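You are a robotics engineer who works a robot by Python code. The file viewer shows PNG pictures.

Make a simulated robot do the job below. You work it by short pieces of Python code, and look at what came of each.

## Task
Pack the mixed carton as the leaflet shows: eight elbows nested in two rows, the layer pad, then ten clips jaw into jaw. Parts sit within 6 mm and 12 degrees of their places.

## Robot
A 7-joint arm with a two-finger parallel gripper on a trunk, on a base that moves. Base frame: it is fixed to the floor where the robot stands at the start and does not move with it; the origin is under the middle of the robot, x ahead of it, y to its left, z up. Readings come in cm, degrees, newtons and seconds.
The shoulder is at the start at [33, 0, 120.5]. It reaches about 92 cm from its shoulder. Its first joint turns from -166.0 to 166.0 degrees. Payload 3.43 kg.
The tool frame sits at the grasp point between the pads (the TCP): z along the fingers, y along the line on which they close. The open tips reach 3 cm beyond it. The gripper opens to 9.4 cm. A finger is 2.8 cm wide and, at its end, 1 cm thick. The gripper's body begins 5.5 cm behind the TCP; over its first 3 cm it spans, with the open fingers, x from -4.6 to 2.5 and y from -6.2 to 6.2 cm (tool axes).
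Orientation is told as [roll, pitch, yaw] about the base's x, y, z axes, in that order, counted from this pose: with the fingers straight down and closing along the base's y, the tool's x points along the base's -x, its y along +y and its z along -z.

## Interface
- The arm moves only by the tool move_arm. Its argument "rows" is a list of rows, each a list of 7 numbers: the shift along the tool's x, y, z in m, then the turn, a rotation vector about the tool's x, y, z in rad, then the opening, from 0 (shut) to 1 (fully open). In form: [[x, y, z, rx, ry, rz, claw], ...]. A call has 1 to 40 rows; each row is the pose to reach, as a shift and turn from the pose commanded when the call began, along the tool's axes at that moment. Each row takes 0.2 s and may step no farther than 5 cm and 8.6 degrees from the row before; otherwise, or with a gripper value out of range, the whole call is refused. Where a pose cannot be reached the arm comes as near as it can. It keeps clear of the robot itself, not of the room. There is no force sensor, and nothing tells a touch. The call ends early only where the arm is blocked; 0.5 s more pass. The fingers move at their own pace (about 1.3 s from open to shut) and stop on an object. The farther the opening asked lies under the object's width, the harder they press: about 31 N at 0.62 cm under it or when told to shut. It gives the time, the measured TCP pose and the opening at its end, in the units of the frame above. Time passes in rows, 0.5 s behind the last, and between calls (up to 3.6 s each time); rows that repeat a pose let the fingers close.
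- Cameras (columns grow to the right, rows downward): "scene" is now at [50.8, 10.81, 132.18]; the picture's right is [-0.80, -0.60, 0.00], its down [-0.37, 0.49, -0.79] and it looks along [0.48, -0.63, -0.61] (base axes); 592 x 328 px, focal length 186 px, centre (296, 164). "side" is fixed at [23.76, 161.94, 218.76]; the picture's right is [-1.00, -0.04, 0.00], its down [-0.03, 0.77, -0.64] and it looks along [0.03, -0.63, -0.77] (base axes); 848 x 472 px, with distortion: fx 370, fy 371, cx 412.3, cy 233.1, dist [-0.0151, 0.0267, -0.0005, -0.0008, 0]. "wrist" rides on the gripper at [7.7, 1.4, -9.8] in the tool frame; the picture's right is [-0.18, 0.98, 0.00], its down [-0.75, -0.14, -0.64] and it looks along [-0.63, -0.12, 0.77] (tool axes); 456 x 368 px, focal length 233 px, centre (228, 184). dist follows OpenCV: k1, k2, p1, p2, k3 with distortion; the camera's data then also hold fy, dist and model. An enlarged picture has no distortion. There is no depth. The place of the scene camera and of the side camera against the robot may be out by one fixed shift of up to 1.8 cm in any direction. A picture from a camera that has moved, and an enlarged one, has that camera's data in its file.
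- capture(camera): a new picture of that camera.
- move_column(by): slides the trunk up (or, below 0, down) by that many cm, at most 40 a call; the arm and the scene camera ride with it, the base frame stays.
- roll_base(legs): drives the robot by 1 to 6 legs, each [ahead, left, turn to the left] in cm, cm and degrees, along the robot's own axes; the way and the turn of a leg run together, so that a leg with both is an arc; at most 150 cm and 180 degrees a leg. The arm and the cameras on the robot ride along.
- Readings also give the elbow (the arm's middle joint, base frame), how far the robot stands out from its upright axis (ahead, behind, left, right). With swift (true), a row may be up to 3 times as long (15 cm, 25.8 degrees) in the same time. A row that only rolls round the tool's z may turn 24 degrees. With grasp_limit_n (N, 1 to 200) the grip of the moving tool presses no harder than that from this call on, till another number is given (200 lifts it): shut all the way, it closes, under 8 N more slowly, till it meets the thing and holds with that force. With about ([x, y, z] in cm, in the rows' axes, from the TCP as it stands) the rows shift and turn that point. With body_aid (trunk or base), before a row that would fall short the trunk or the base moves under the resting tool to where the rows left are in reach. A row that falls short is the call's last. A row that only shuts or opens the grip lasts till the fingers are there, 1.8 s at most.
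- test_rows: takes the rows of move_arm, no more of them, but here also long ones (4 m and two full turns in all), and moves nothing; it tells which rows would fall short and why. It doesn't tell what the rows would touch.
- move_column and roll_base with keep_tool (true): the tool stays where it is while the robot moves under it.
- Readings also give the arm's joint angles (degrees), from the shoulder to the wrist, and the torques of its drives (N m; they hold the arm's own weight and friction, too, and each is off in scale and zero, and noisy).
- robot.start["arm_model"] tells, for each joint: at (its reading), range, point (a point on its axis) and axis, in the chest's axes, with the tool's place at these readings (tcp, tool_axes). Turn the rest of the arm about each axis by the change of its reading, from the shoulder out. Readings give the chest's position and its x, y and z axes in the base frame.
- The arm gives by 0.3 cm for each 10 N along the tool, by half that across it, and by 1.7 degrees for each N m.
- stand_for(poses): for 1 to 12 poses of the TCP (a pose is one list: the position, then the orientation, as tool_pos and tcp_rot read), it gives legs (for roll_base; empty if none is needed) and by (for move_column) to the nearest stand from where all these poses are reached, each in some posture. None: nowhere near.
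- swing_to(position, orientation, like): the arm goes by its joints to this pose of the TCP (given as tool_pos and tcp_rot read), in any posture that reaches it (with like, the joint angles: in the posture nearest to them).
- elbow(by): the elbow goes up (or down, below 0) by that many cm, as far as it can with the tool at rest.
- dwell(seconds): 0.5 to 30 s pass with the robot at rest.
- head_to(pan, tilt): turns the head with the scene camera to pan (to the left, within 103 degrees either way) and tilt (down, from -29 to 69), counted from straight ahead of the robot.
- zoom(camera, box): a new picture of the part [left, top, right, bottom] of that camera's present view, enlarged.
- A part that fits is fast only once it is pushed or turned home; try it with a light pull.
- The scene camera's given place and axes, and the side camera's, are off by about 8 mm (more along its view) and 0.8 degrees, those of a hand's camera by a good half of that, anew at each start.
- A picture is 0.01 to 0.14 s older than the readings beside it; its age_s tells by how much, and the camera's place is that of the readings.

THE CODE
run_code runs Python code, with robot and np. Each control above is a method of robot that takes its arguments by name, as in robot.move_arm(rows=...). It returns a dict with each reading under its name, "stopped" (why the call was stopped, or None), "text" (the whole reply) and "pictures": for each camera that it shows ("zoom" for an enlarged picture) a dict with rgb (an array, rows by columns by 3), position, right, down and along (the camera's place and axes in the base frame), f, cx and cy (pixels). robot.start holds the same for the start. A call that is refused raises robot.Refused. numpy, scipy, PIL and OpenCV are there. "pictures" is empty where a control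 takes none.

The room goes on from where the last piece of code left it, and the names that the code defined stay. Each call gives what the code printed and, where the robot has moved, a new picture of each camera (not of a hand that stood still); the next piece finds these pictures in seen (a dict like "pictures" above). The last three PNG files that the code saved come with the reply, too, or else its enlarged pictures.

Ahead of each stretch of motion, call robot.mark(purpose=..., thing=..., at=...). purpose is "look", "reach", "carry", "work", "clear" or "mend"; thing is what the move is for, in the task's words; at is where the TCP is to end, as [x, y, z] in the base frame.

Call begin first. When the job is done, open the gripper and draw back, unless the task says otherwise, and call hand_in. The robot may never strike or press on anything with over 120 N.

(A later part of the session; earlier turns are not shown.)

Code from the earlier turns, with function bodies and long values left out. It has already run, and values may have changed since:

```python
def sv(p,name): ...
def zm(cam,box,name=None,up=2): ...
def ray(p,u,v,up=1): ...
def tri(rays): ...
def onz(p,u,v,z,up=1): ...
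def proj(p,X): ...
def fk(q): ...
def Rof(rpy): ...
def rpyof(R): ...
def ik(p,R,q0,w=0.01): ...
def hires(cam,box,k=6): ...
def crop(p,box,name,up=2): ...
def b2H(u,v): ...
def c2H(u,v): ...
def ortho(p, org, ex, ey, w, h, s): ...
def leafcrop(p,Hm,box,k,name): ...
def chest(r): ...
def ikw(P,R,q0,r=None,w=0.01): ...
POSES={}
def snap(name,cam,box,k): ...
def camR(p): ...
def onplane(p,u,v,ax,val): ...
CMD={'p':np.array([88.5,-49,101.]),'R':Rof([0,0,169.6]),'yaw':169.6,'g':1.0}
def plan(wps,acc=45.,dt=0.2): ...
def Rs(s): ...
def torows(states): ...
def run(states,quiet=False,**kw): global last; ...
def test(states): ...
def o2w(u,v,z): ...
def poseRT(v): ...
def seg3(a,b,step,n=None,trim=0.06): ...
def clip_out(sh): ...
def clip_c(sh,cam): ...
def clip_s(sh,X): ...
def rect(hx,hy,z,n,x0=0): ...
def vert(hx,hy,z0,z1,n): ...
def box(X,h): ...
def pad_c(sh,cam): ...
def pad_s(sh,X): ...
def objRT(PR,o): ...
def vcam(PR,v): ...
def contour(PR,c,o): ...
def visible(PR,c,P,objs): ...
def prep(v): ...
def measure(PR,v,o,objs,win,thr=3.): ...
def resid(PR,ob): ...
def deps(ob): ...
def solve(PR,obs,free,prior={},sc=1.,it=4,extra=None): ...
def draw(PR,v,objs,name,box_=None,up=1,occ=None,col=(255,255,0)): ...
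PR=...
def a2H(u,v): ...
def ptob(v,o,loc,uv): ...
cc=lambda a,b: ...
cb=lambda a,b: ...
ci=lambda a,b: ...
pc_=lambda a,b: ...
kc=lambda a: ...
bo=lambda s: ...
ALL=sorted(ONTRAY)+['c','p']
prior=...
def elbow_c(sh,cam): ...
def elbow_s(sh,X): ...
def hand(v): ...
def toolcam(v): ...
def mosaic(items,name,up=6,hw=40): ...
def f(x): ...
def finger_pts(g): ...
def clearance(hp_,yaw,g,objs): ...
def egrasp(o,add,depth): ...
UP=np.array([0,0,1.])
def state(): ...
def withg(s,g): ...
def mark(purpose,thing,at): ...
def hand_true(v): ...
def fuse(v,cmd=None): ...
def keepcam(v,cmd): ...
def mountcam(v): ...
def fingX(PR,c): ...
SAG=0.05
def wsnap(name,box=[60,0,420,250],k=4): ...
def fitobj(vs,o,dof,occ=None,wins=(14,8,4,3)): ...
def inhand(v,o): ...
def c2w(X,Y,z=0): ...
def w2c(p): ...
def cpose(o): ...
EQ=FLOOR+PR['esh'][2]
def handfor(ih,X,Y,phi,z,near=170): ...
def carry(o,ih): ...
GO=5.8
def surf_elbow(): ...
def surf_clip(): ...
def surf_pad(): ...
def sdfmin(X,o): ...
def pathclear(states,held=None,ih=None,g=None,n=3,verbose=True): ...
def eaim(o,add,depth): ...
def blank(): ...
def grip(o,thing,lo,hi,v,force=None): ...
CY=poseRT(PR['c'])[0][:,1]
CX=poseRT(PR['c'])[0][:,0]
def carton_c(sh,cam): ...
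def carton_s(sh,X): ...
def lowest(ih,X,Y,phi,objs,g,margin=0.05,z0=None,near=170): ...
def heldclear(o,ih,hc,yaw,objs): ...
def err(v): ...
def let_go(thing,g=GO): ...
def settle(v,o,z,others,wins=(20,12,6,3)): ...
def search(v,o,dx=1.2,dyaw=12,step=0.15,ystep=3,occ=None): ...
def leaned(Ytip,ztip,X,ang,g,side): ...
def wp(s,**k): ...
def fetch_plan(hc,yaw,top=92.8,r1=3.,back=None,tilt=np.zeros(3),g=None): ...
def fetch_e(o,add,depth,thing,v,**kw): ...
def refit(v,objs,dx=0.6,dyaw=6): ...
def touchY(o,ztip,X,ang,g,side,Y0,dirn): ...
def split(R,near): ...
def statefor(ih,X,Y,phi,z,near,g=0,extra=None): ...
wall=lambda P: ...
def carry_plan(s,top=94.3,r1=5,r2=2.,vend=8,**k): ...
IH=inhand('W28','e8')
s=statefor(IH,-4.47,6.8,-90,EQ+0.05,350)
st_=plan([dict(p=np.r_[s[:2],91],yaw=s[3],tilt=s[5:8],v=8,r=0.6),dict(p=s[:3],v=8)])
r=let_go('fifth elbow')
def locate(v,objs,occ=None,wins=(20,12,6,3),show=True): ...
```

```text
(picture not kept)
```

```python
IH=grip('e1','sixth elbow',4.7,5.1,'W31')
hc,yaw=handfor(IH,-4.42,0.35,-90,EQ+0.2);s=np.r_[hc,yaw,0,0,0,0]
st_=carry_plan(s,r2=1.8,vend=9);test(st_);cl=pathclear(st_,'e1',IH,4.93)
assert min(v[0] for v in cl.values())>0.1
mark('carry','sixth elbow',hc)
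r=run(st_);print(r['joint torques'])
wsnap('W32',[0,0,456,250]);carry('e1',IH);locate('W32',['c','e3','e4','e5','e6'])
print(fitobj(['W32'],'e1',range(6),wins=(14,6,3)),cpose('e1'),w2c(hand_true('W32')[1]));print(fitobj(['W32'],'e8',[0,1,2],wins=(6,3)),cpose('e8'))
draw(PR,'W32',ALL[:-1],'a.png',up=.9)
```

```text
t 91.0 rows 1 cmd [ 97.449   0.216  84.744 308.175   0.   ] got [97.36, 0.19, 84.77] [-0.2, -0.1, -51.9] gap 4.9 q [15.5, 74.8, -102.1, 110.0, -108.5, 84.4, -41.9] stopped None
W31 hand [97.429  0.205 84.804] [ -0.139  -0.11  -51.836] minus cmd [-0.02  -0.011  0.06 ] {'k3': 1.18, 'e2': 0.32, 'k2': 0.19}
(0.46, 0.81)
in hand [ 0.    -1.15   2.169] [89.785  0.1    0.307]
27 every row is in reach
clear {'h:c': (0.2, 26), 'f:e8': (0.44, 26), 'h:k2': (0.92, 0), 'h:e6': (1.4, 26), 'h:e8': (1.48, 26), 'f:c': (1.58, 26)}
t 96.8 rows 27 cmd [ 79.455 -48.909  85.969 169.89    0.   ] got [79.47, -48.94, 86.03] [0.0, -0.1, 169.8] gap 4.92 q [114.7, 77.0, -105.4, 121.9, -109.1, 84.3, 9.4] stopped None
[1.13, 14.89, 8.82, 2.43, 0.65, -0.31, 0.09]
W32 hand [ 79.445 -48.942  85.937] [ -0.053  -0.099 169.747] minus cmd [-0.01  -0.033 -0.032] {'c': 0.56, 'e3': 0.94, 'e4': 0.77, 'e5': 0.98, 'e6': 0.72}
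(0.35, 0.84) [ -4.438   0.319 -90.115  83.745   0.244  -0.446] [-4.42  -0.835 -2.11 ]
(0.61, 0.8) [ -4.512   6.808 -89.614  83.557  -0.096  -0.219]
at 97 s; pictures: scene, wrist, side, a.png
```

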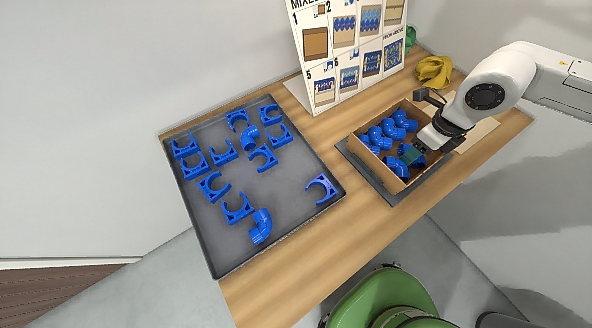

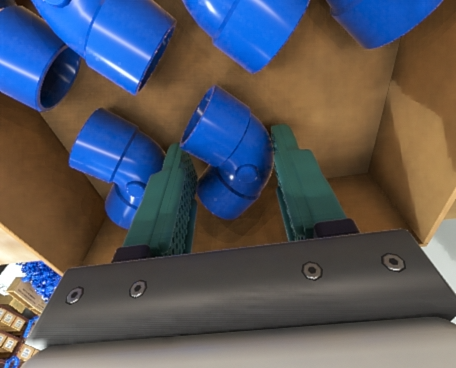

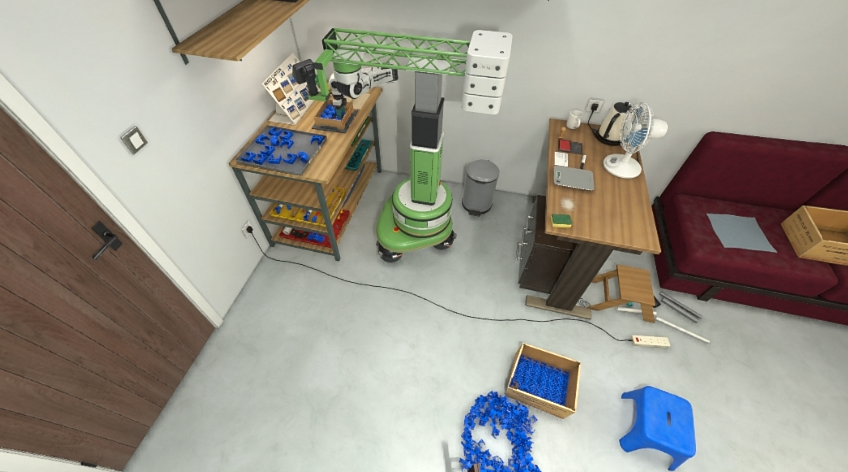

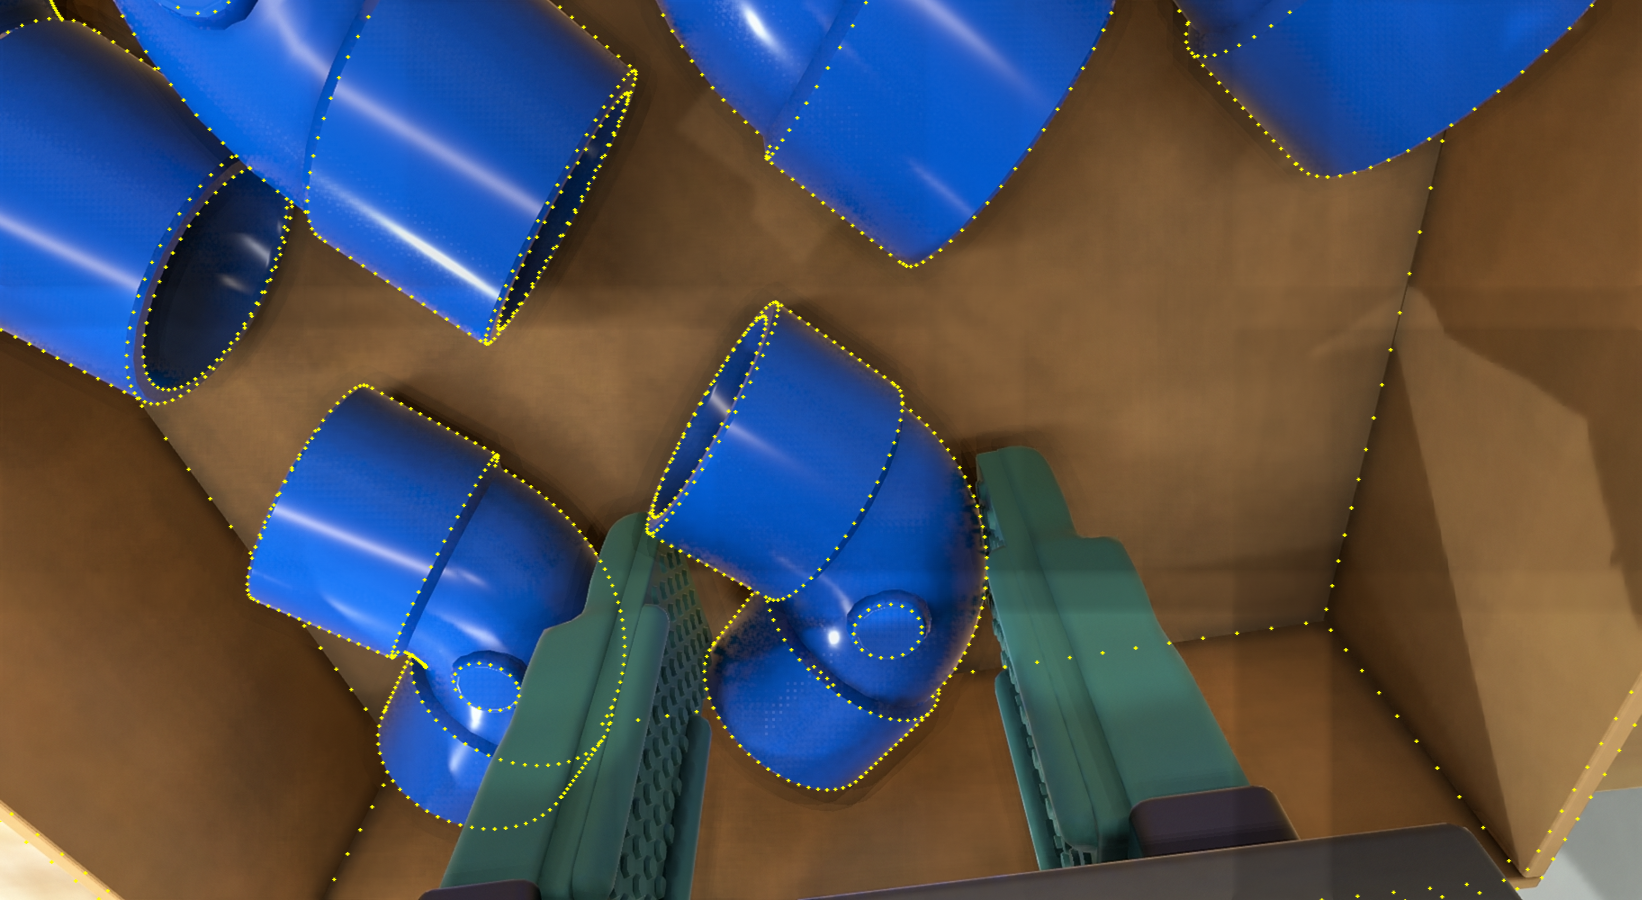

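```python
IH=inhand('W32','e1')
hc=CMD['p']+2.24*CY-0.06*CX
mark('work','fifth elbow',hc)
r=run(plan([dict(p=hc,v=3.5)]));print(r['joint torques'])
PR['e8'][:2]+=1.77*CY[:2]
wsnap('W33',[0,0,456,250]);carry('e1',IH);locate('W33',['c','e3','e4','e5','e6'])
q=fitobj(['W33'],'e8',[0,1,2],wins=(20,12,6,3));print(q,cpose('e8'),w2c(hand_true('W33')[1]))
assert q[1]>0.6 and abs(cpose('e8')[1]-8.58)<0.13
hc,yaw=handfor(IH,-4.46,-4.5,-90,EQ+0.04)
st_=plan([dict(p=hc+0.16*UP+0.6*CY,yaw=yaw,v=9,r=0.5),dict(p=hc,v=6)]);pathclear(st_,'e1',IH,4.92);pathclear([st_[-1]],'e1',IH,GO,n=1)
mark('carry','sixth elbow',hc)
r=run(st_);print(r['joint torques']);carry('e1',IH)
r=let_go('sixth elbow')
settle('W34','e1',EQ+.02,['e3','e4','e5','e6'],wins=(12,6,3))
draw(PR,'W34',ALL[:-1],'a.png',up=.9)
```

```text
t 98.1 rows 4 cmd [ 79.797 -46.694  85.969 169.89    0.   ] got [79.74, -46.65, 86.13] [-0.1, -0.1, 169.8] gap 4.92 q [113.9, 76.5, -106.1, 125.2, -110.3, 85.1, 13.6] stopped None
[0.2, 15.62, 8.93, 2.77, 0.84, -0.12, 0.21]
W33 hand [ 79.716 -46.722  85.964] [ -0.066  -0.078 169.751] minus cmd [-0.081 -0.028 -0.005] {'c': 0.33, 'e3': 0.79, 'e4': 0.61, 'e5': 0.63, 'e6': 0.37}
(0.63, 0.73) [ -4.485   8.582 -91.587  83.557  -0.096  -0.219] [-4.552  1.397 -2.083]
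clear {'h:c': (0.03, 5), 'f:e8': (0.21, 0), 'h:e6': (0.31, 2), 'f:c': (0.69, 5), 'h:e8': (1.27, 0), 'h:e3': (1.53, 0)}
clear {'h:c': (0.03, 0), 'f:c': (0.25, 0), 'h:e4': (1.67, 0), 'f:e6': (2.23, 0), 'h:e6': (2.33, 0), 'f:e4': (2.84, 0)}
t 99.8 rows 6 cmd [ 78.559 -53.677  85.833 169.863   0.   ] got [78.68, -53.75, 85.91] [0.0, -0.1, 169.8] gap 4.92 q [115.8, 78.3, -104.2, 114.5, -106.6, 82.3, 0.8] stopped None
[1.1, 16.04, 9.5, 2.55, 0.64, -0.25, 0.14]
t 100.6 rows 1 cmd [ 78.559 -53.677  85.833 169.863   5.8  ] got [78.69, -53.74, 85.87] [0.0, -0.1, 169.8] gap 5.84 q [115.8, 78.3, -104.2, 114.5, -106.7, 82.3, 0.8] stopped None
W34 hand [ 78.586 -53.709  85.786] [ -0.03   -0.094 169.724] minus cmd [ 0.027 -0.032 -0.046] {'c': 0.56, 'e3': 0.64, 'e4': 1.23, 'e6': 1.19}
(0.4, 0.84) (0.39, 0.84) e1 [ -4.431  -4.524 -90.131  83.559   0.216  -0.273]
at 101 s; pictures: scene, wrist, side, a.png
```

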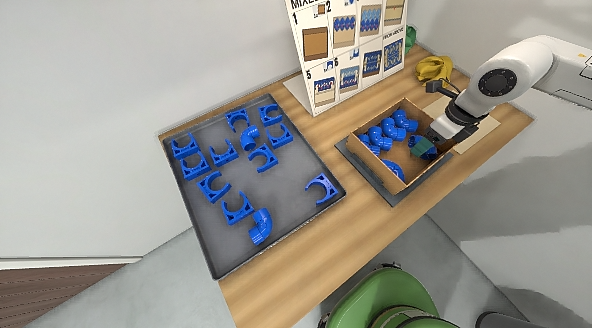

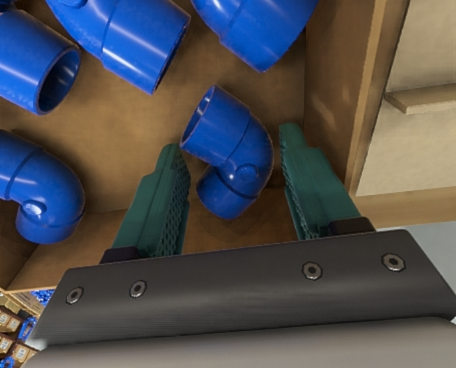

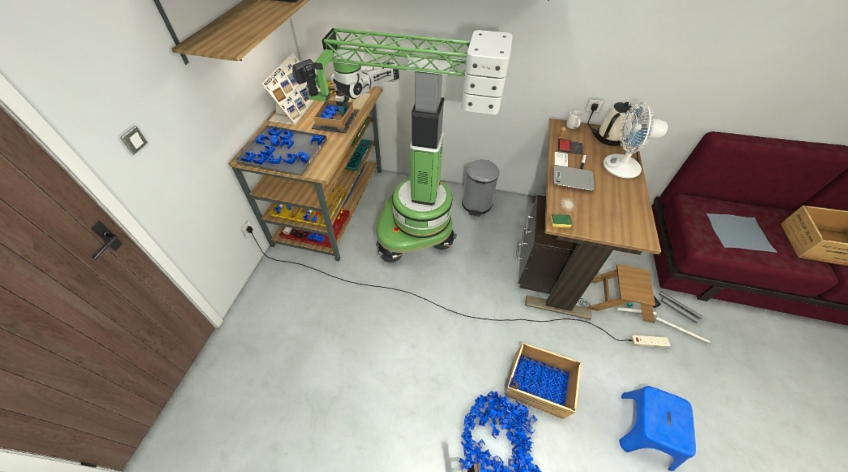

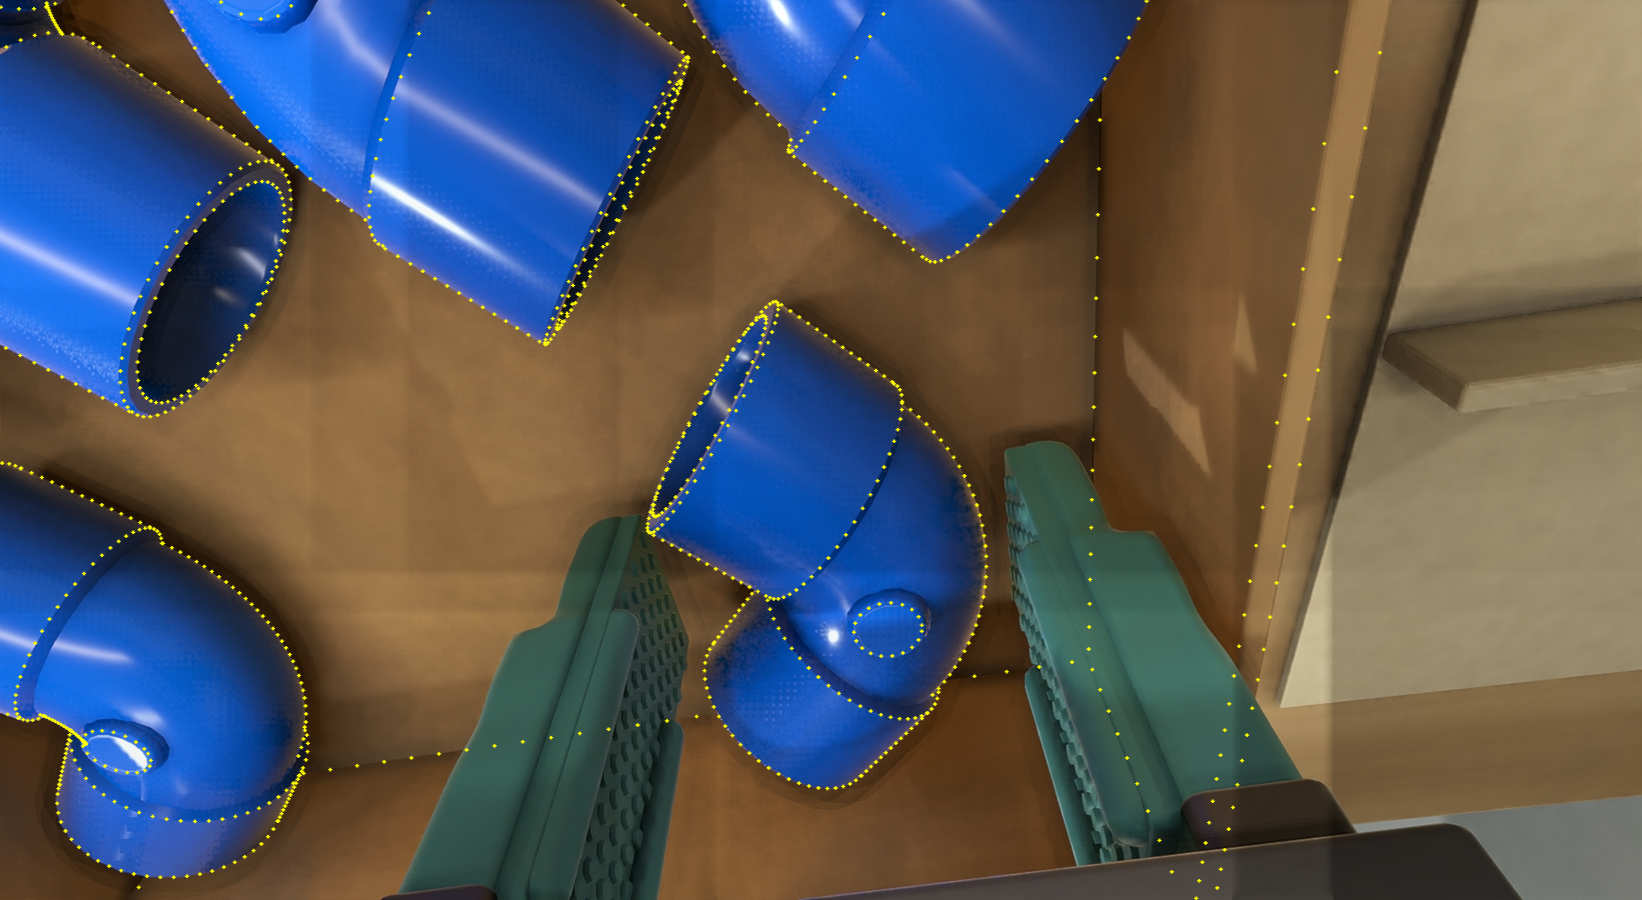

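```python
t=fetch_e('e2',270,0.6,'seventh elbow','W35',top=93.)
assert abs(t[1]+1.1)<0.15 and abs(t[0])<0.2
IH=grip('e2','seventh elbow',4.7,5.1,'W36')
hc,yaw=handfor(IH,-4.42,2.08,-90,EQ+0.15);s=np.r_[hc,yaw,0,0,0,0]
st_=carry_plan(s,r2=1.8,vend=9);test(st_);cl=pathclear(st_,'e2',IH,4.93)
assert min(v[0] for v in cl.values())>0.1
mark('carry','seventh elbow',hc)
r=run(st_);print(r['joint torques'])
wsnap('W37',[0,0,456,250]);carry('e2',IH);locate('W37',['c','e3','e4','e5','e6'])
print(fitobj(['W37'],'e2',range(6),wins=(14,6,3)),cpose('e2'),w2c(hand_true('W37')[1]))
for o in ('e8','e1'): print(fitobj(['W37'],o,[0,1,2],wins=(6,3)),cpose(o))
draw(PR,'W37',ALL[:-1],'a.png',up=.9)
```

```text
19 every row is in reach
clear {'f:c': (0.25, 1), 'f:e1': (0.28, 0), 'f:e2': (0.32, 17), 'f:k2': (0.57, 17), 'f:e6': (2.23, 0), 'f:e4': (2.84, 0)}
t 104.7 rows 19 cmd [ 95.338  -8.212  84.744 123.033   5.8  ] got [95.28, -8.25, 84.86] [-0.1, 0.3, 123.0] gap 5.84 q [33.3, 67.9, -101.2, 121.1, -114.8, 92.4, 135.8] stopped None
[0.93, 14.35, 8.79, 3.6, 0.7, -0.22, 0.14] [73.6, 45.0, 33.6, 33.7]
W35 hand [95.285 -8.224 84.757] [ -0.033   0.141 122.934] minus cmd [-0.053 -0.012  0.014] {'e2': 0.46, 'k2': 0.29}
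part in hand frame [ 0.011 -1.15   2.164]
t 105.9 rows 1 cmd [ 95.338  -8.212  84.744 123.033   0.   ] got [95.24, -8.25, 84.83] [0.0, 0.3, 123.0] gap 4.89 q [33.3, 67.8, -101.3, 121.1, -114.8, 92.4, 135.8] stopped None
W36 hand [95.242 -8.235 84.74 ] [ -0.004   0.152 122.961] minus cmd [-0.095 -0.023 -0.004] {'k2': 0.32}
(0.51, 0.77)
in hand [ 0.018 -1.152  2.126] [90.036  0.154  0.093]
19 every row is in reach
clear {'h:c': (0.16, 18), 'f:e1': (0.41, 18), 'f:e8': (0.48, 18), 'f:k2': (0.87, 0), 'h:k2': (1.2, 0), 'h:e1': (1.25, 18)}
t 110.1 rows 19 cmd [ 79.743 -47.204  85.876 169.639   0.   ] got [79.64, -47.22, 85.91] [0.2, 0.0, 169.5] gap 4.9 q [111.1, 83.6, -110.1, 124.4, -107.4, 77.3, 16.1] stopped None
[0.92, 15.84, 8.73, 1.82, 0.71, -0.29, 0.1]
W37 hand [ 79.752 -47.273  85.852] [  0.222   0.059 169.508] minus cmd [ 0.009 -0.068 -0.024] {'c': 0.44, 'e3': 0.61, 'e4': 0.56, 'e5': 0.63, 'e6': 0.42}
(0.42, 0.82) [ -4.407   2.006 -90.051  83.687   0.157  -0.792] [-4.418  0.862 -2.195]
(0.57, 0.66) [ -4.502   8.621 -91.812  83.557  -0.096  -0.219]
(0.55, 0.84) [ -4.427  -4.52  -90.059  83.559   0.216  -0.273]
at 110 s; pictures: scene, wrist, side, a.png
```

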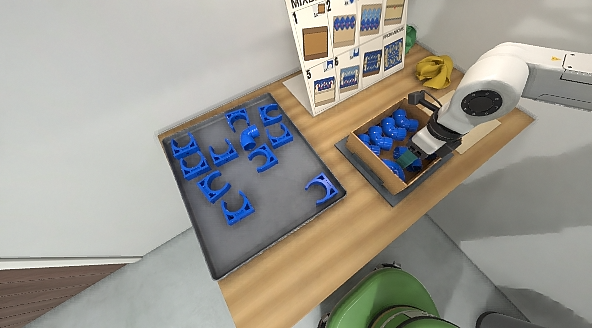

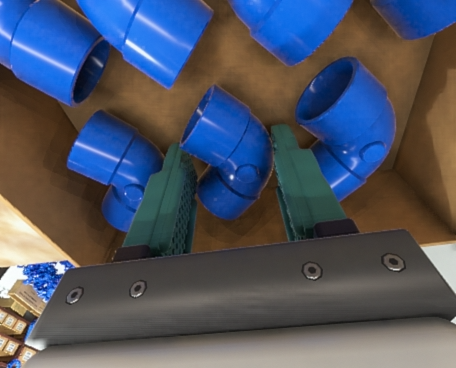

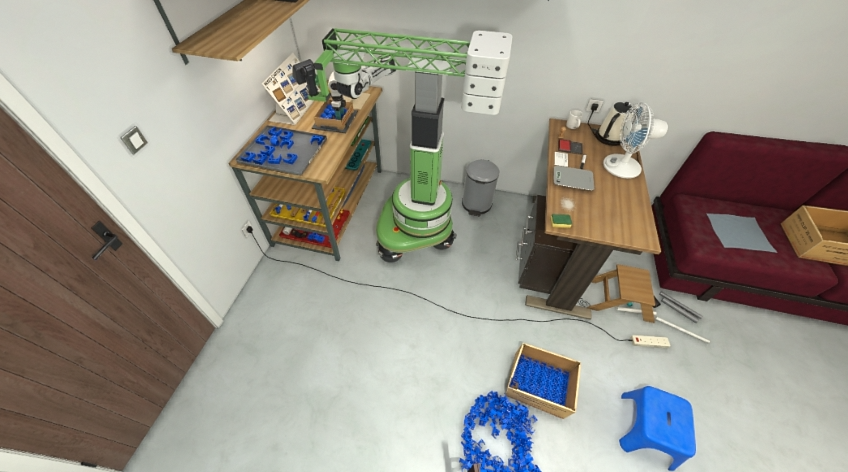

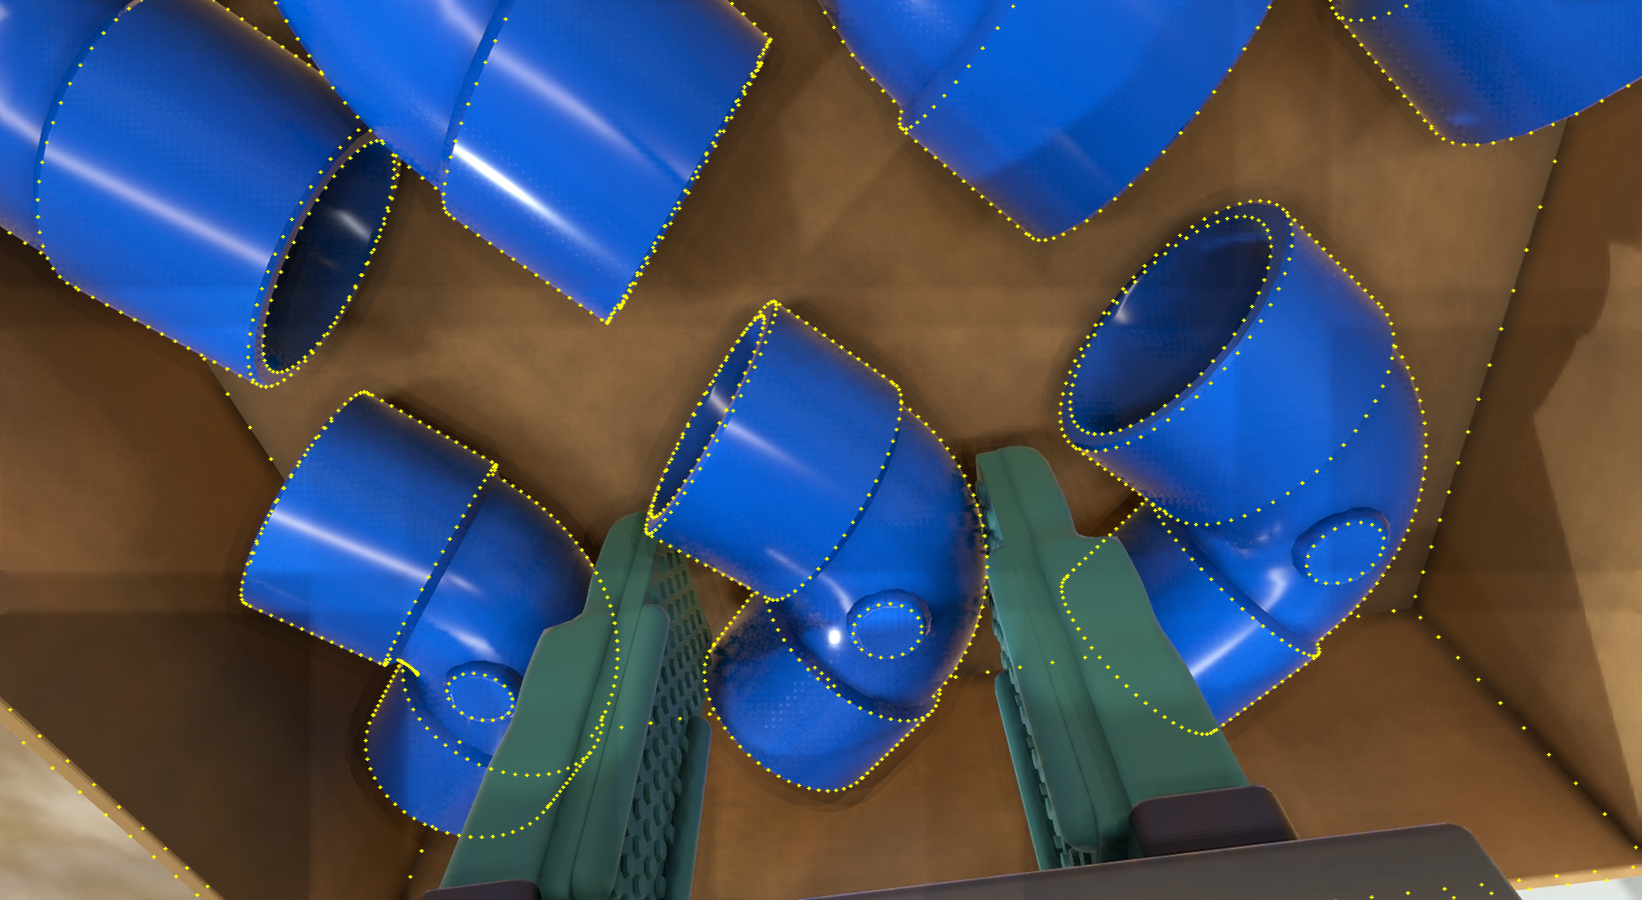

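```python
IH=inhand('W37','e2')
hc=CMD['p']+(-1.36-0.862)*CY-0.05*CX;hc[2]-=0.08
mark('work','sixth elbow',hc)
r=run(plan([dict(p=hc,yaw=169.75,v=3.5)]));print(r['joint torques']);carry('e2',IH)
r=let_go('seventh elbow')
PR['e1'][:2]-=2.05*CY[:2]
settle('W38','e2',EQ+.02,['e3','e4','e5','e6'],wins=(14,6,3))
print(fitobj(['W38'],'e1',[0,1,2],wins=(20,12,6,3)),cpose('e1'),w2c(hand_true('W38')[1]))
draw(PR,'W38',ALL[:-1],'a.png',up=.9)
```

```text
t 111.2 rows 4 cmd [ 79.296 -49.382  85.796 169.75    0.   ] got [79.36, -49.37, 85.92] [0.2, 0.0, 169.5] gap 4.9 q [112.3, 84.4, -110.0, 121.4, -105.9, 76.2, 11.9] stopped None
[0.81, 16.36, 8.81, 2.11, 0.69, -0.32, 0.12]
t 112.2 rows 1 cmd [ 79.296 -49.382  85.796 169.75    5.8  ] got [79.38, -49.42, 85.96] [0.2, -0.2, 169.7] gap 5.8 q [112.1, 84.5, -109.9, 121.2, -105.6, 76.3, 11.4] stopped None
W38 hand [ 79.275 -49.409  85.835] [  0.118  -0.176 169.715] minus cmd [-0.02  -0.028  0.039] {'c': 0.88, 'e3': 0.78, 'e4': 1.29, 'e5': 0.85, 'e6': 1.04}
(0.4, 0.84) (0.37, 0.84) e2 [ -4.522  -0.145 -89.703  83.565   0.23   -0.174]
(0.52, 0.84) [ -4.439  -6.728 -88.188  83.559   0.216  -0.273] [-4.503 -1.325 -2.212]
at 112 s; pictures: scene, wrist, side, a.png
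```

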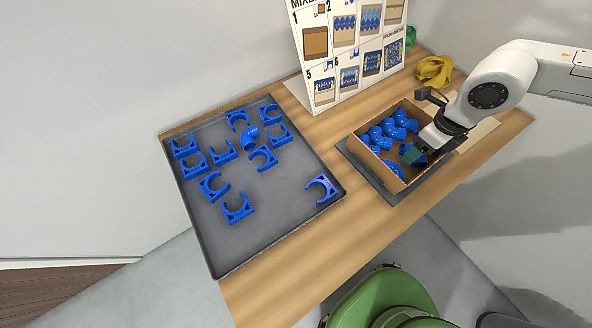

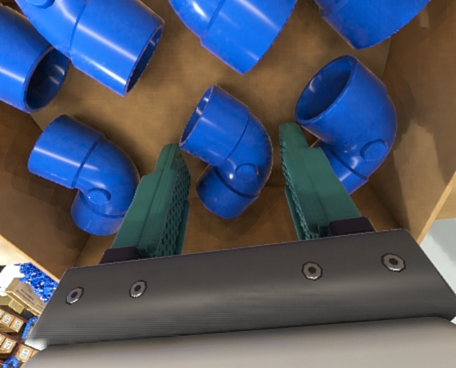

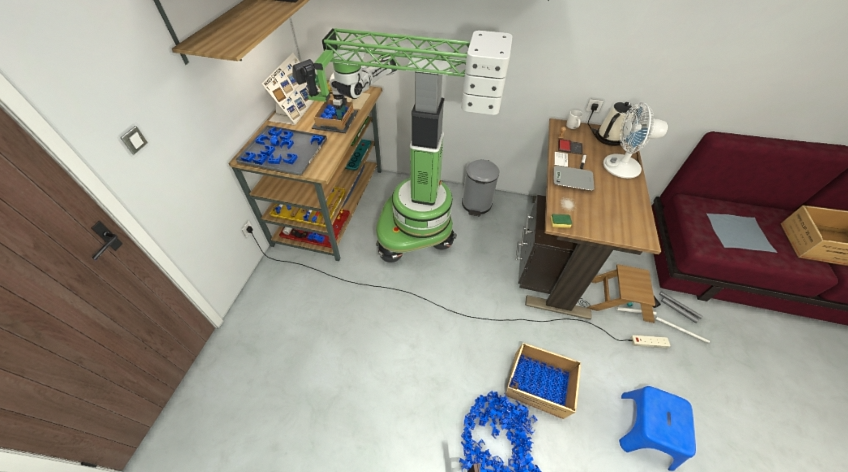

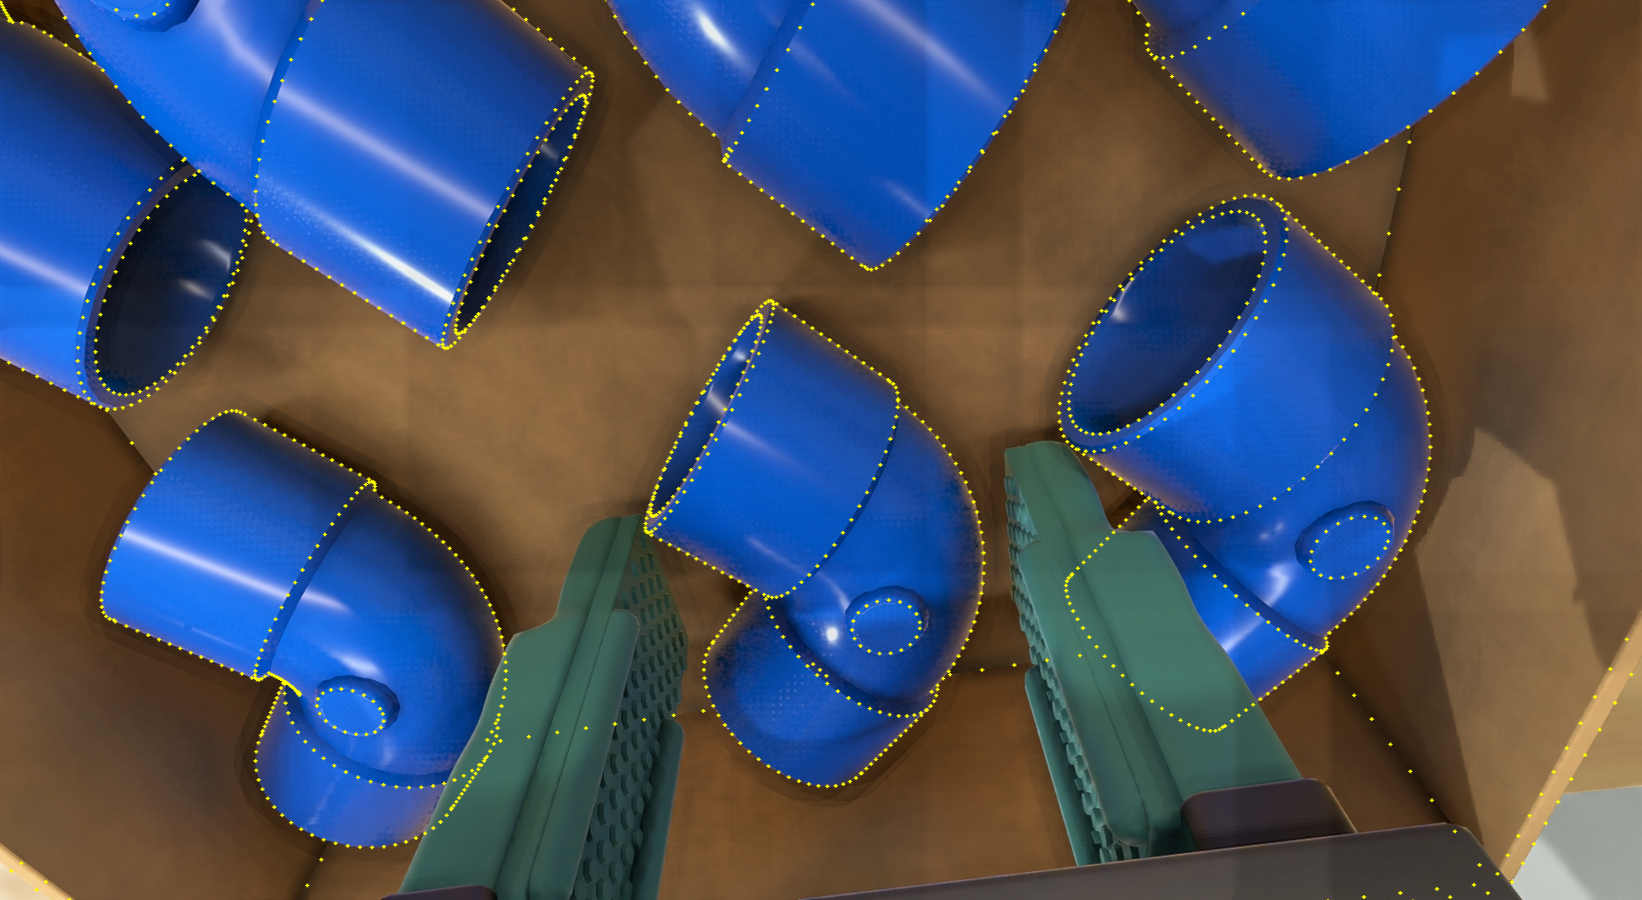

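```python
O=cpose('e2');Yf=w2c(hand_true('W38')[1])[1]+2.9
s1=leaned(Yf+0.05,EQ-0.1,-4.47,19,GO,1);s2=leaned(-1.62+1.34,EQ-0.1,-4.45,19,GO,1)
st_=plan([wp(s1,v=6,r=0.25),wp(s2,v=3)],dt=0.14);print(len(st_));pathclear(st_[:6]);test(st_)
F=finger_pts(GO)@Rs(s2).T+s2[:3]-SAG*UP;print([sdfmin(F,o) for o in ('e1','e8','c')])
mark('work','seventh elbow',s2[:3])
r=run(st_);print(r['joint torques'])
PR['e2'][:2]-=1.45*CY[:2]
wsnap('W39',[0,0,456,250]);locate('W39',['c','e3','e4','e5','e6'])
refit('W39',['e2','e1','e8'],dx=0.4,dyaw=4)
draw(PR,'W39',ALL[:-1],'a.png',up=.9)
```

```text
9
clear {'f:e2': (-0.12, 5), 'f:e1': (0.08, 0), 'f:c': (1.38, 1), 'f:e8': (1.63, 3), 'f:e3': (2.41, 3), 'f:e6': (2.88, 3)}
9 every row is in reach
[0.39336514967864544, 3.133456050434542, 1.4655750434550479]
t 114.3 rows 9 cmd [ 79.181 -50.224  86.997 169.68    5.8  ] got [79.25, -50.38, 87.12] [18.7, -0.1, 169.8] gap 5.78 q [106.4, 87.2, -110.8, 130.0, -122.8, 84.7, 28.3] stopped None
[0.66, 16.4, 8.39, 1.81, 0.36, -0.1, 0.14]
W39 hand [ 79.181 -50.377  87.092] [ 18.835  -0.088 169.754] minus cmd [-0.001 -0.153  0.095] {'c': 0.87, 'e3': 1.0, 'e4': 0.48, 'e5': 0.7, 'e6': 0.46}
e2 4.7 (0.72, 0.72) [ -4.48   -1.769 -90.383  83.565   0.23   -0.174]
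e1 3.63 (0.39, 0.81) [ -4.443  -6.725 -88.287  83.559   0.216  -0.273]
e8 3.87 (0.39, 0.86) [ -4.467   8.61  -91.898  83.557  -0.096  -0.219]
at 114 s; pictures: scene, wrist, side, a.png
```

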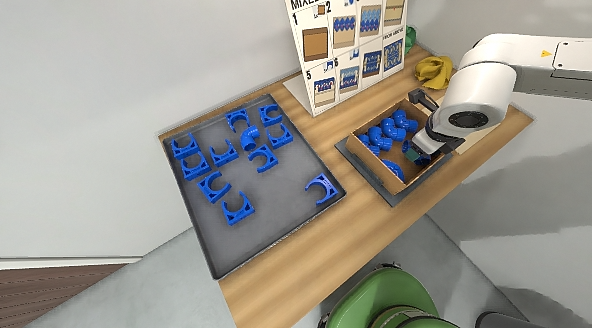

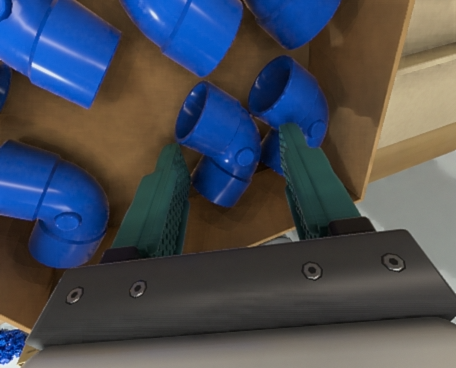

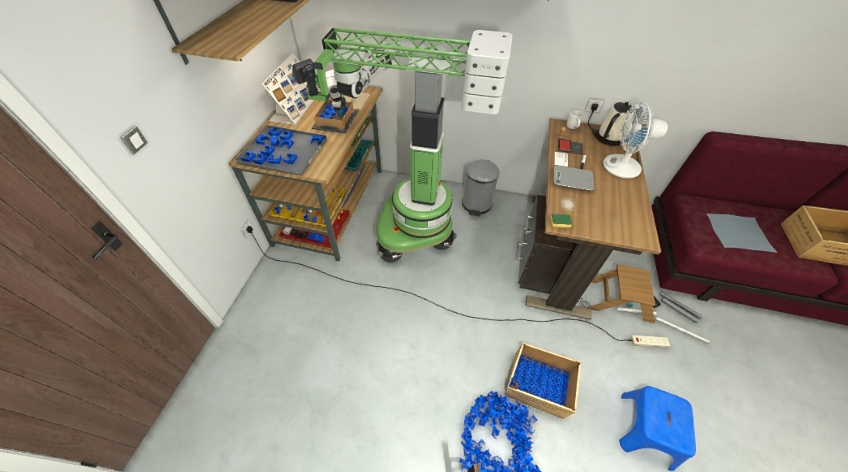

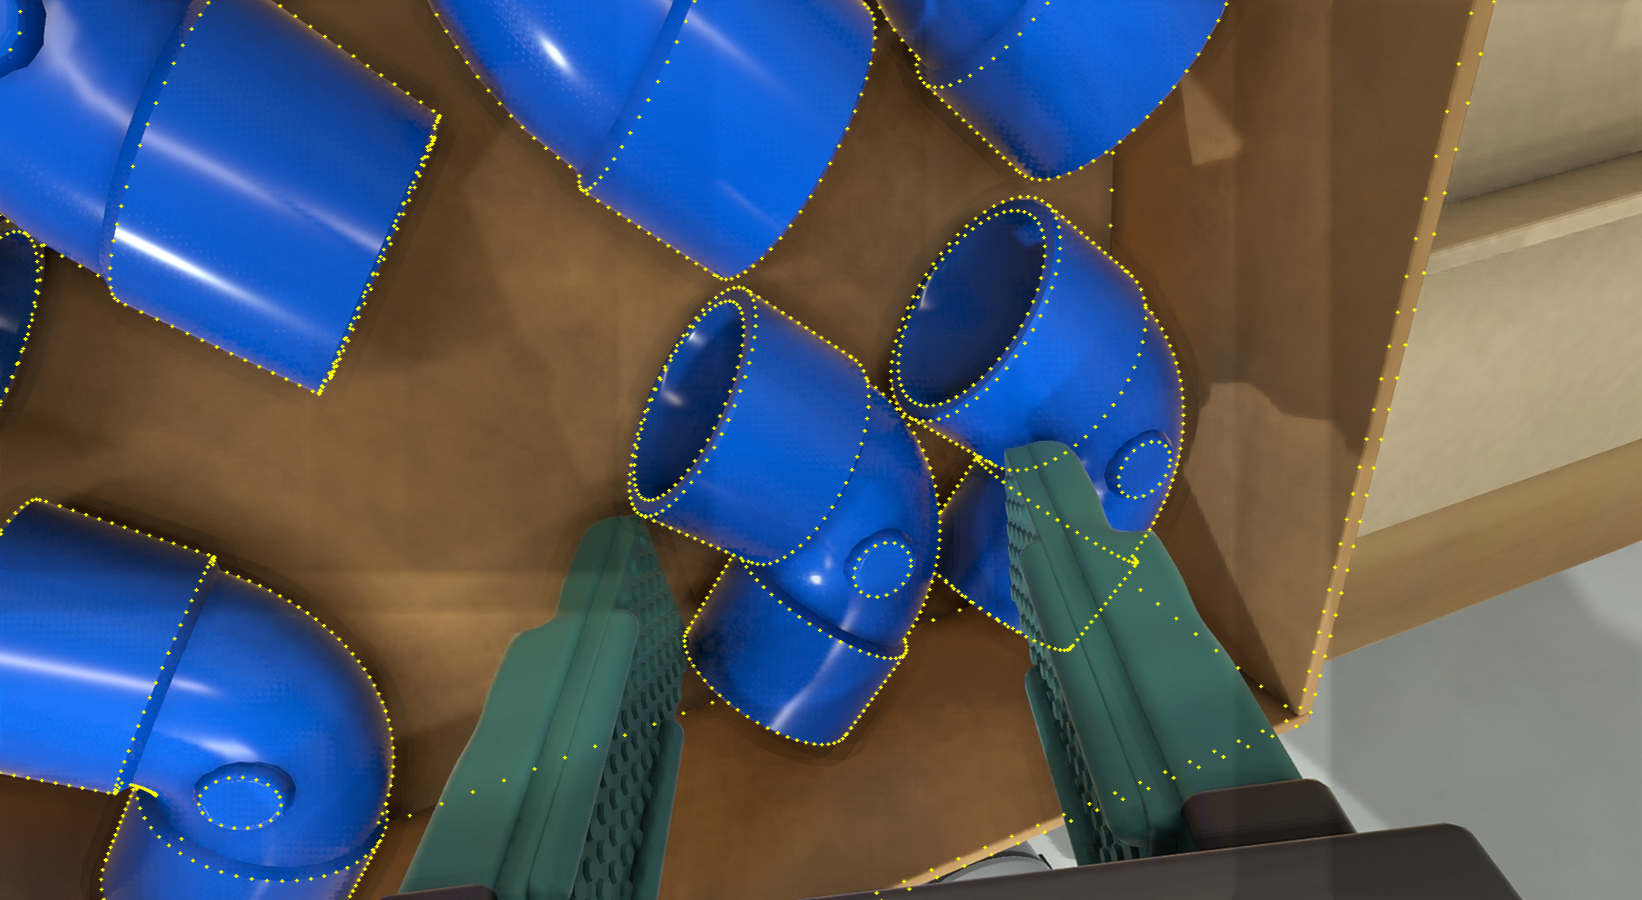

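```python
t=fetch_e('e7',270,0.38,'eighth elbow','W40',top=93.5,back=0.5*CY)
assert abs(t[1]+1.1)<0.17 and abs(t[0])<0.2 and t[2]<2.42
IH=grip('e7','eighth elbow',4.7,5.1,'W41')
Y=3.27
dz=lowest(IH,-4.46,Y,-90,['e2','e8'],[GO,6.2],margin=0.03);print(Y,dz)
hc,yaw=handfor(IH,-4.45,Y,-90,EQ+dz)
print(heldclear('e7',IH,*handfor(IH,-4.46,Y,-90,EQ+.1),['e2','e8','e3']))
st_=carry_plan(np.r_[hc,yaw,0,0,0,0],r2=1.6,vend=8);test(st_);cl=pathclear(st_,'e7',IH,4.93)
assert min(v[0] for v in cl.values())>0.05
mark('carry','eighth elbow',hc)
r=run(st_);print(r['joint torques'])
wsnap('W42',[0,0,456,250]);carry('e7',IH);locate('W42',['c','e4','e3','e5','e6'])
print(fitobj(['W42'],'e7',range(6),wins=(14,6,3)),cpose('e7'),inhand('W42','e7')[1])
for o in ('e2','e8'): print(fitobj(['W42'],o,[0,1,2],wins=(6,3)),cpose(o))
draw(PR,'W42',ALL[:-1],'a.png',up=.9)
```

```text
24 every row is in reach
clear {'f:e2': (0.16, 0), 'f:e7': (0.32, 23), 'f:e1': (0.65, 0), 'f:k4': (0.87, 22), 'f:k5': (1.14, 23), 'f:k7': (1.71, 21)}
t 119.4 rows 24 cmd [116.584 -22.185  84.964 298.891   5.8  ] got [116.57, -22.2, 85.07] [0.1, -0.2, -61.1] gap 5.76 q [35.2, 81.5, -102.0, 81.8, -96.9, 76.9, -81.4] stopped None
[0.78, 21.74, 10.16, 1.21, 0.71, -0.31, 0.19] [94.2, 45.0, 33.6, 33.7]
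W40 hand [116.539 -22.171  84.973] [  0.085  -0.078 -61.103] minus cmd [-0.045  0.014  0.01 ] {'k5': 0.27, 'k10': 0.25, 'k4': 0.33, 'k7': 0.27, 'e7': 0.49, 'k9': 0.17}
part in hand frame [-0.031 -1.071  2.378]
t 120.4 rows 1 cmd [116.584 -22.185  84.964 298.891   0.   ] got [116.59, -22.12, 85.06] [0.1, -0.2, -61.1] gap 4.91 q [35.3, 81.6, -101.9, 81.8, -96.9, 77.0, -81.5] stopped None
W41 hand [116.553 -22.202  85.029] [  0.058  -0.097 -61.113] minus cmd [-0.031 -0.017  0.065] {'k5': 0.37, 'k10': 0.3, 'k4': 0.37, 'k7': 0.29, 'k9': 0.25}
(0.46, 0.79)
in hand [-0.011 -1.147  2.448] [89.764  0.077  0.29 ]
3.27 2.06
{'e2': 0.15, 'e8': 0.45, 'e3': 0.9}
25 every row is in reach
clear {'f:e2': (0.24, 24), 'h:c': (0.26, 22), 'f:e8': (0.35, 24), 'h:e2': (0.57, 24), 'h:e3': (0.89, 24), 'h:e8': (0.91, 24)}
t 125.9 rows 25 cmd [ 79.961 -46.03   88.107 169.911   0.   ] got [80.01, -46.22, 88.14] [-0.1, -0.1, 170.0] gap 4.9 q [110.2, 86.9, -108.0, 127.4, -103.5, 77.7, 18.3] stopped None
[0.39, 15.87, 9.01, 2.32, 0.66, -0.24, 0.08]
W42 hand [ 79.967 -46.106  88.075] [ -0.124  -0.058 169.996] minus cmd [ 0.005 -0.076 -0.032] {'c': 0.54, 'e4': 0.43, 'e3': 1.18, 'e5': 0.6, 'e6': 0.41}
(0.42, 0.78) [ -4.419   3.209 -89.859  85.656   0.263   0.418] [ 0.006 -1.155  2.422]
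(0.83, 0.65) [ -4.478  -1.706 -90.652  83.565   0.23   -0.174]
(0.44, 0.74) [ -4.477   8.624 -91.68   83.557  -0.096  -0.219]
at 126 s; pictures: scene, wrist, side, a.png
```

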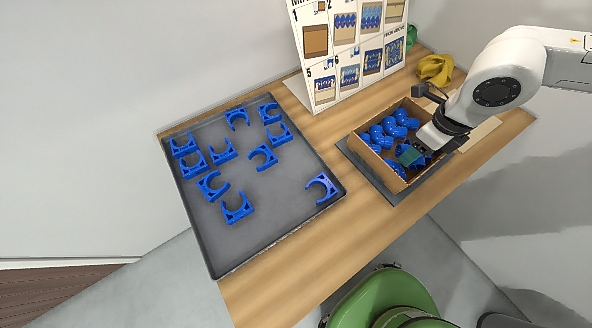

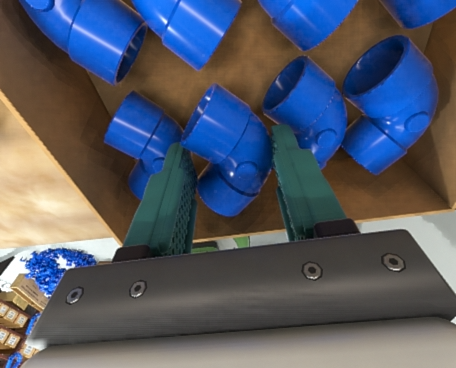

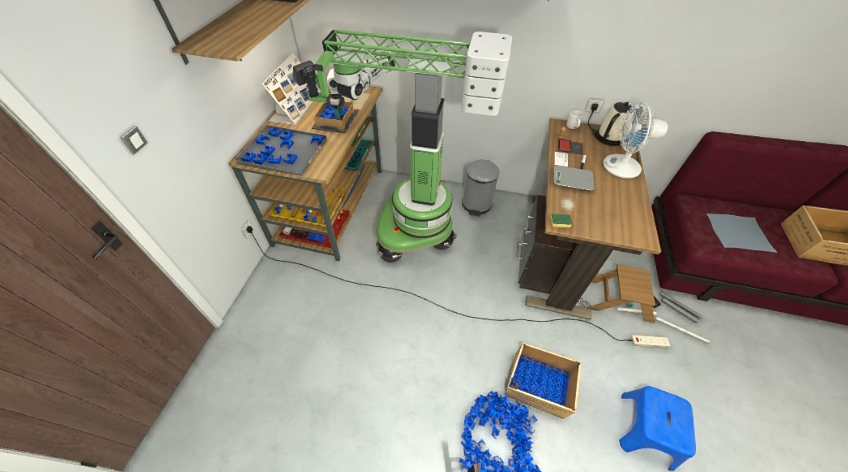

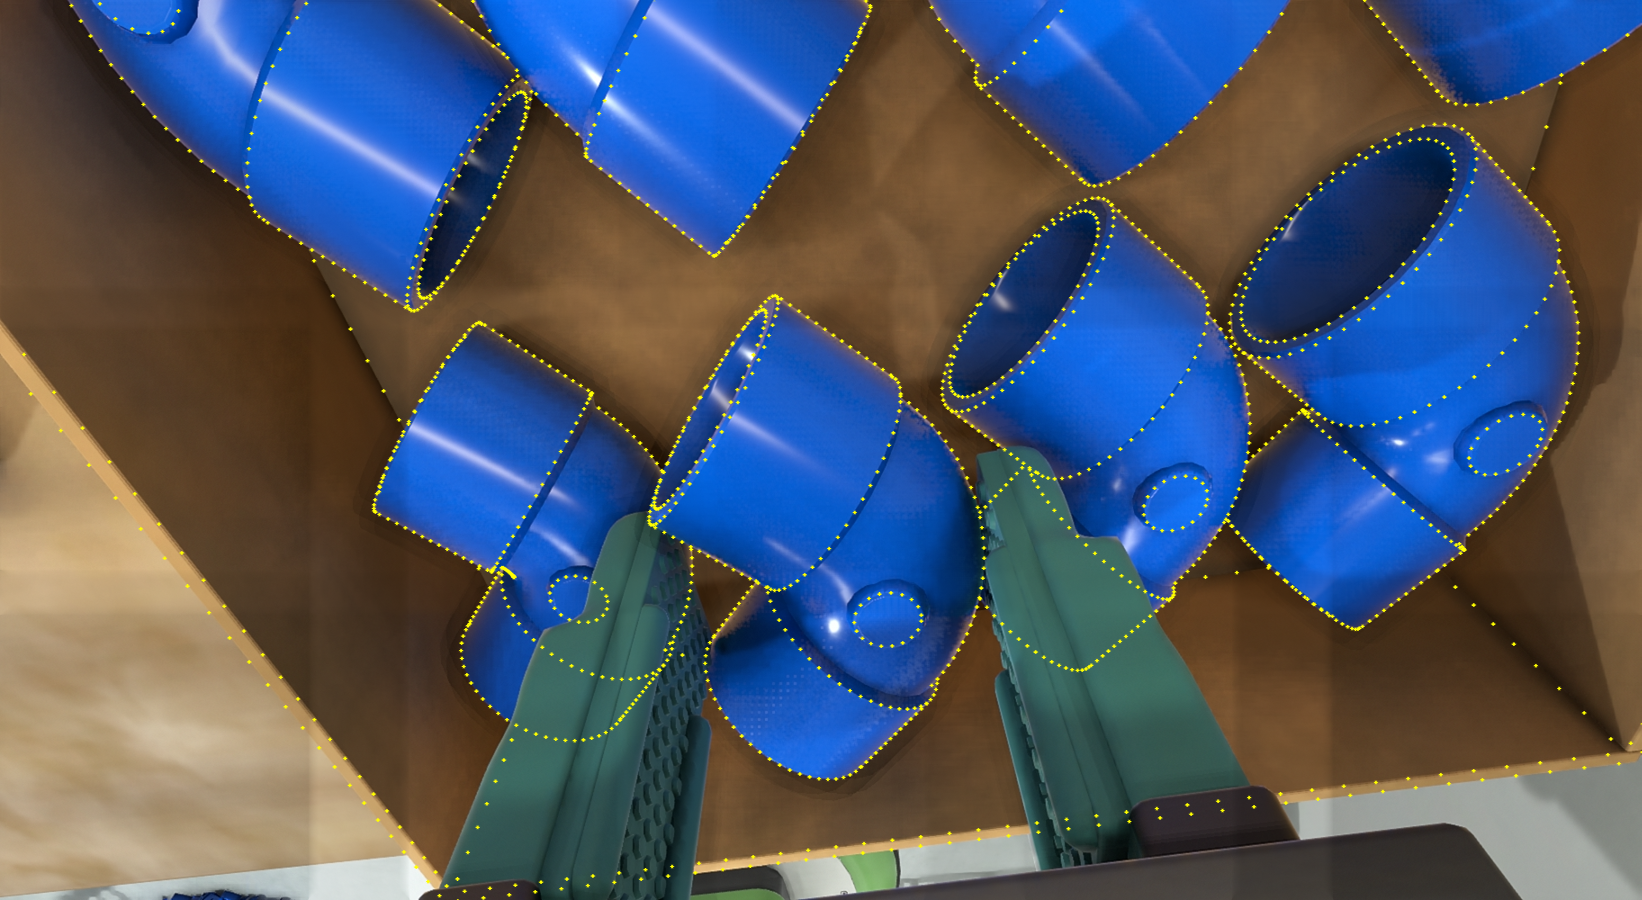

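```python
r=let_go('eighth elbow',5.45)
PR['e7'][3]=EQ+.02;PR['e7'][4:]=0
wsnap('W43',[0,0,456,250]);locate('W43',['c','e4','e5','e6','e1'])
refit('W43',['e7'],dx=0.8);refit('W43',['e2','e8','e1','e3'],dx=0.3,dyaw=4);print(fitobj(['W43'],'e7',range(6),wins=(5,3)),cpose('e7'))
draw(PR,'W43',ALL[:-1],'a.png',up=.9)
```

```text
t 126.6 rows 1 cmd [ 79.961 -46.03   88.107 169.911   5.45 ] got [80.01, -46.23, 88.14] [-0.1, -0.1, 170.0] gap 5.42 q [110.2, 86.9, -108.0, 127.4, -103.5, 77.7, 18.3] stopped None
W43 hand [ 79.952 -46.126  88.063] [ -0.128  -0.037 169.99 ] minus cmd [-0.01  -0.097 -0.044] {'c': 0.66, 'e4': 0.67, 'e5': 0.58, 'e6': 0.48, 'e1': 0.58}
e7 4.66 (0.44, 0.79) [ -4.475   3.77  -89.944  83.57    0.      0.   ]
e2 3.48 (0.47, 0.86) [ -4.47   -1.701 -90.429  83.565   0.23   -0.174]
e8 3.48 (0.41, 0.79) [ -4.48    8.622 -91.618  83.557  -0.096  -0.219]
e1 4.53 (0.6, 0.8) [ -4.443  -6.724 -88.275  83.559   0.216  -0.273]
e3 2.55 (0.71, 0.72) [ 4.381  1.736 86.718 83.576 -0.17  -0.17 ]
(0.46, 0.83) [ -4.467   3.767 -89.923  83.58    0.282  -0.136]
at 127 s; pictures: scene, wrist, side, a.png
```

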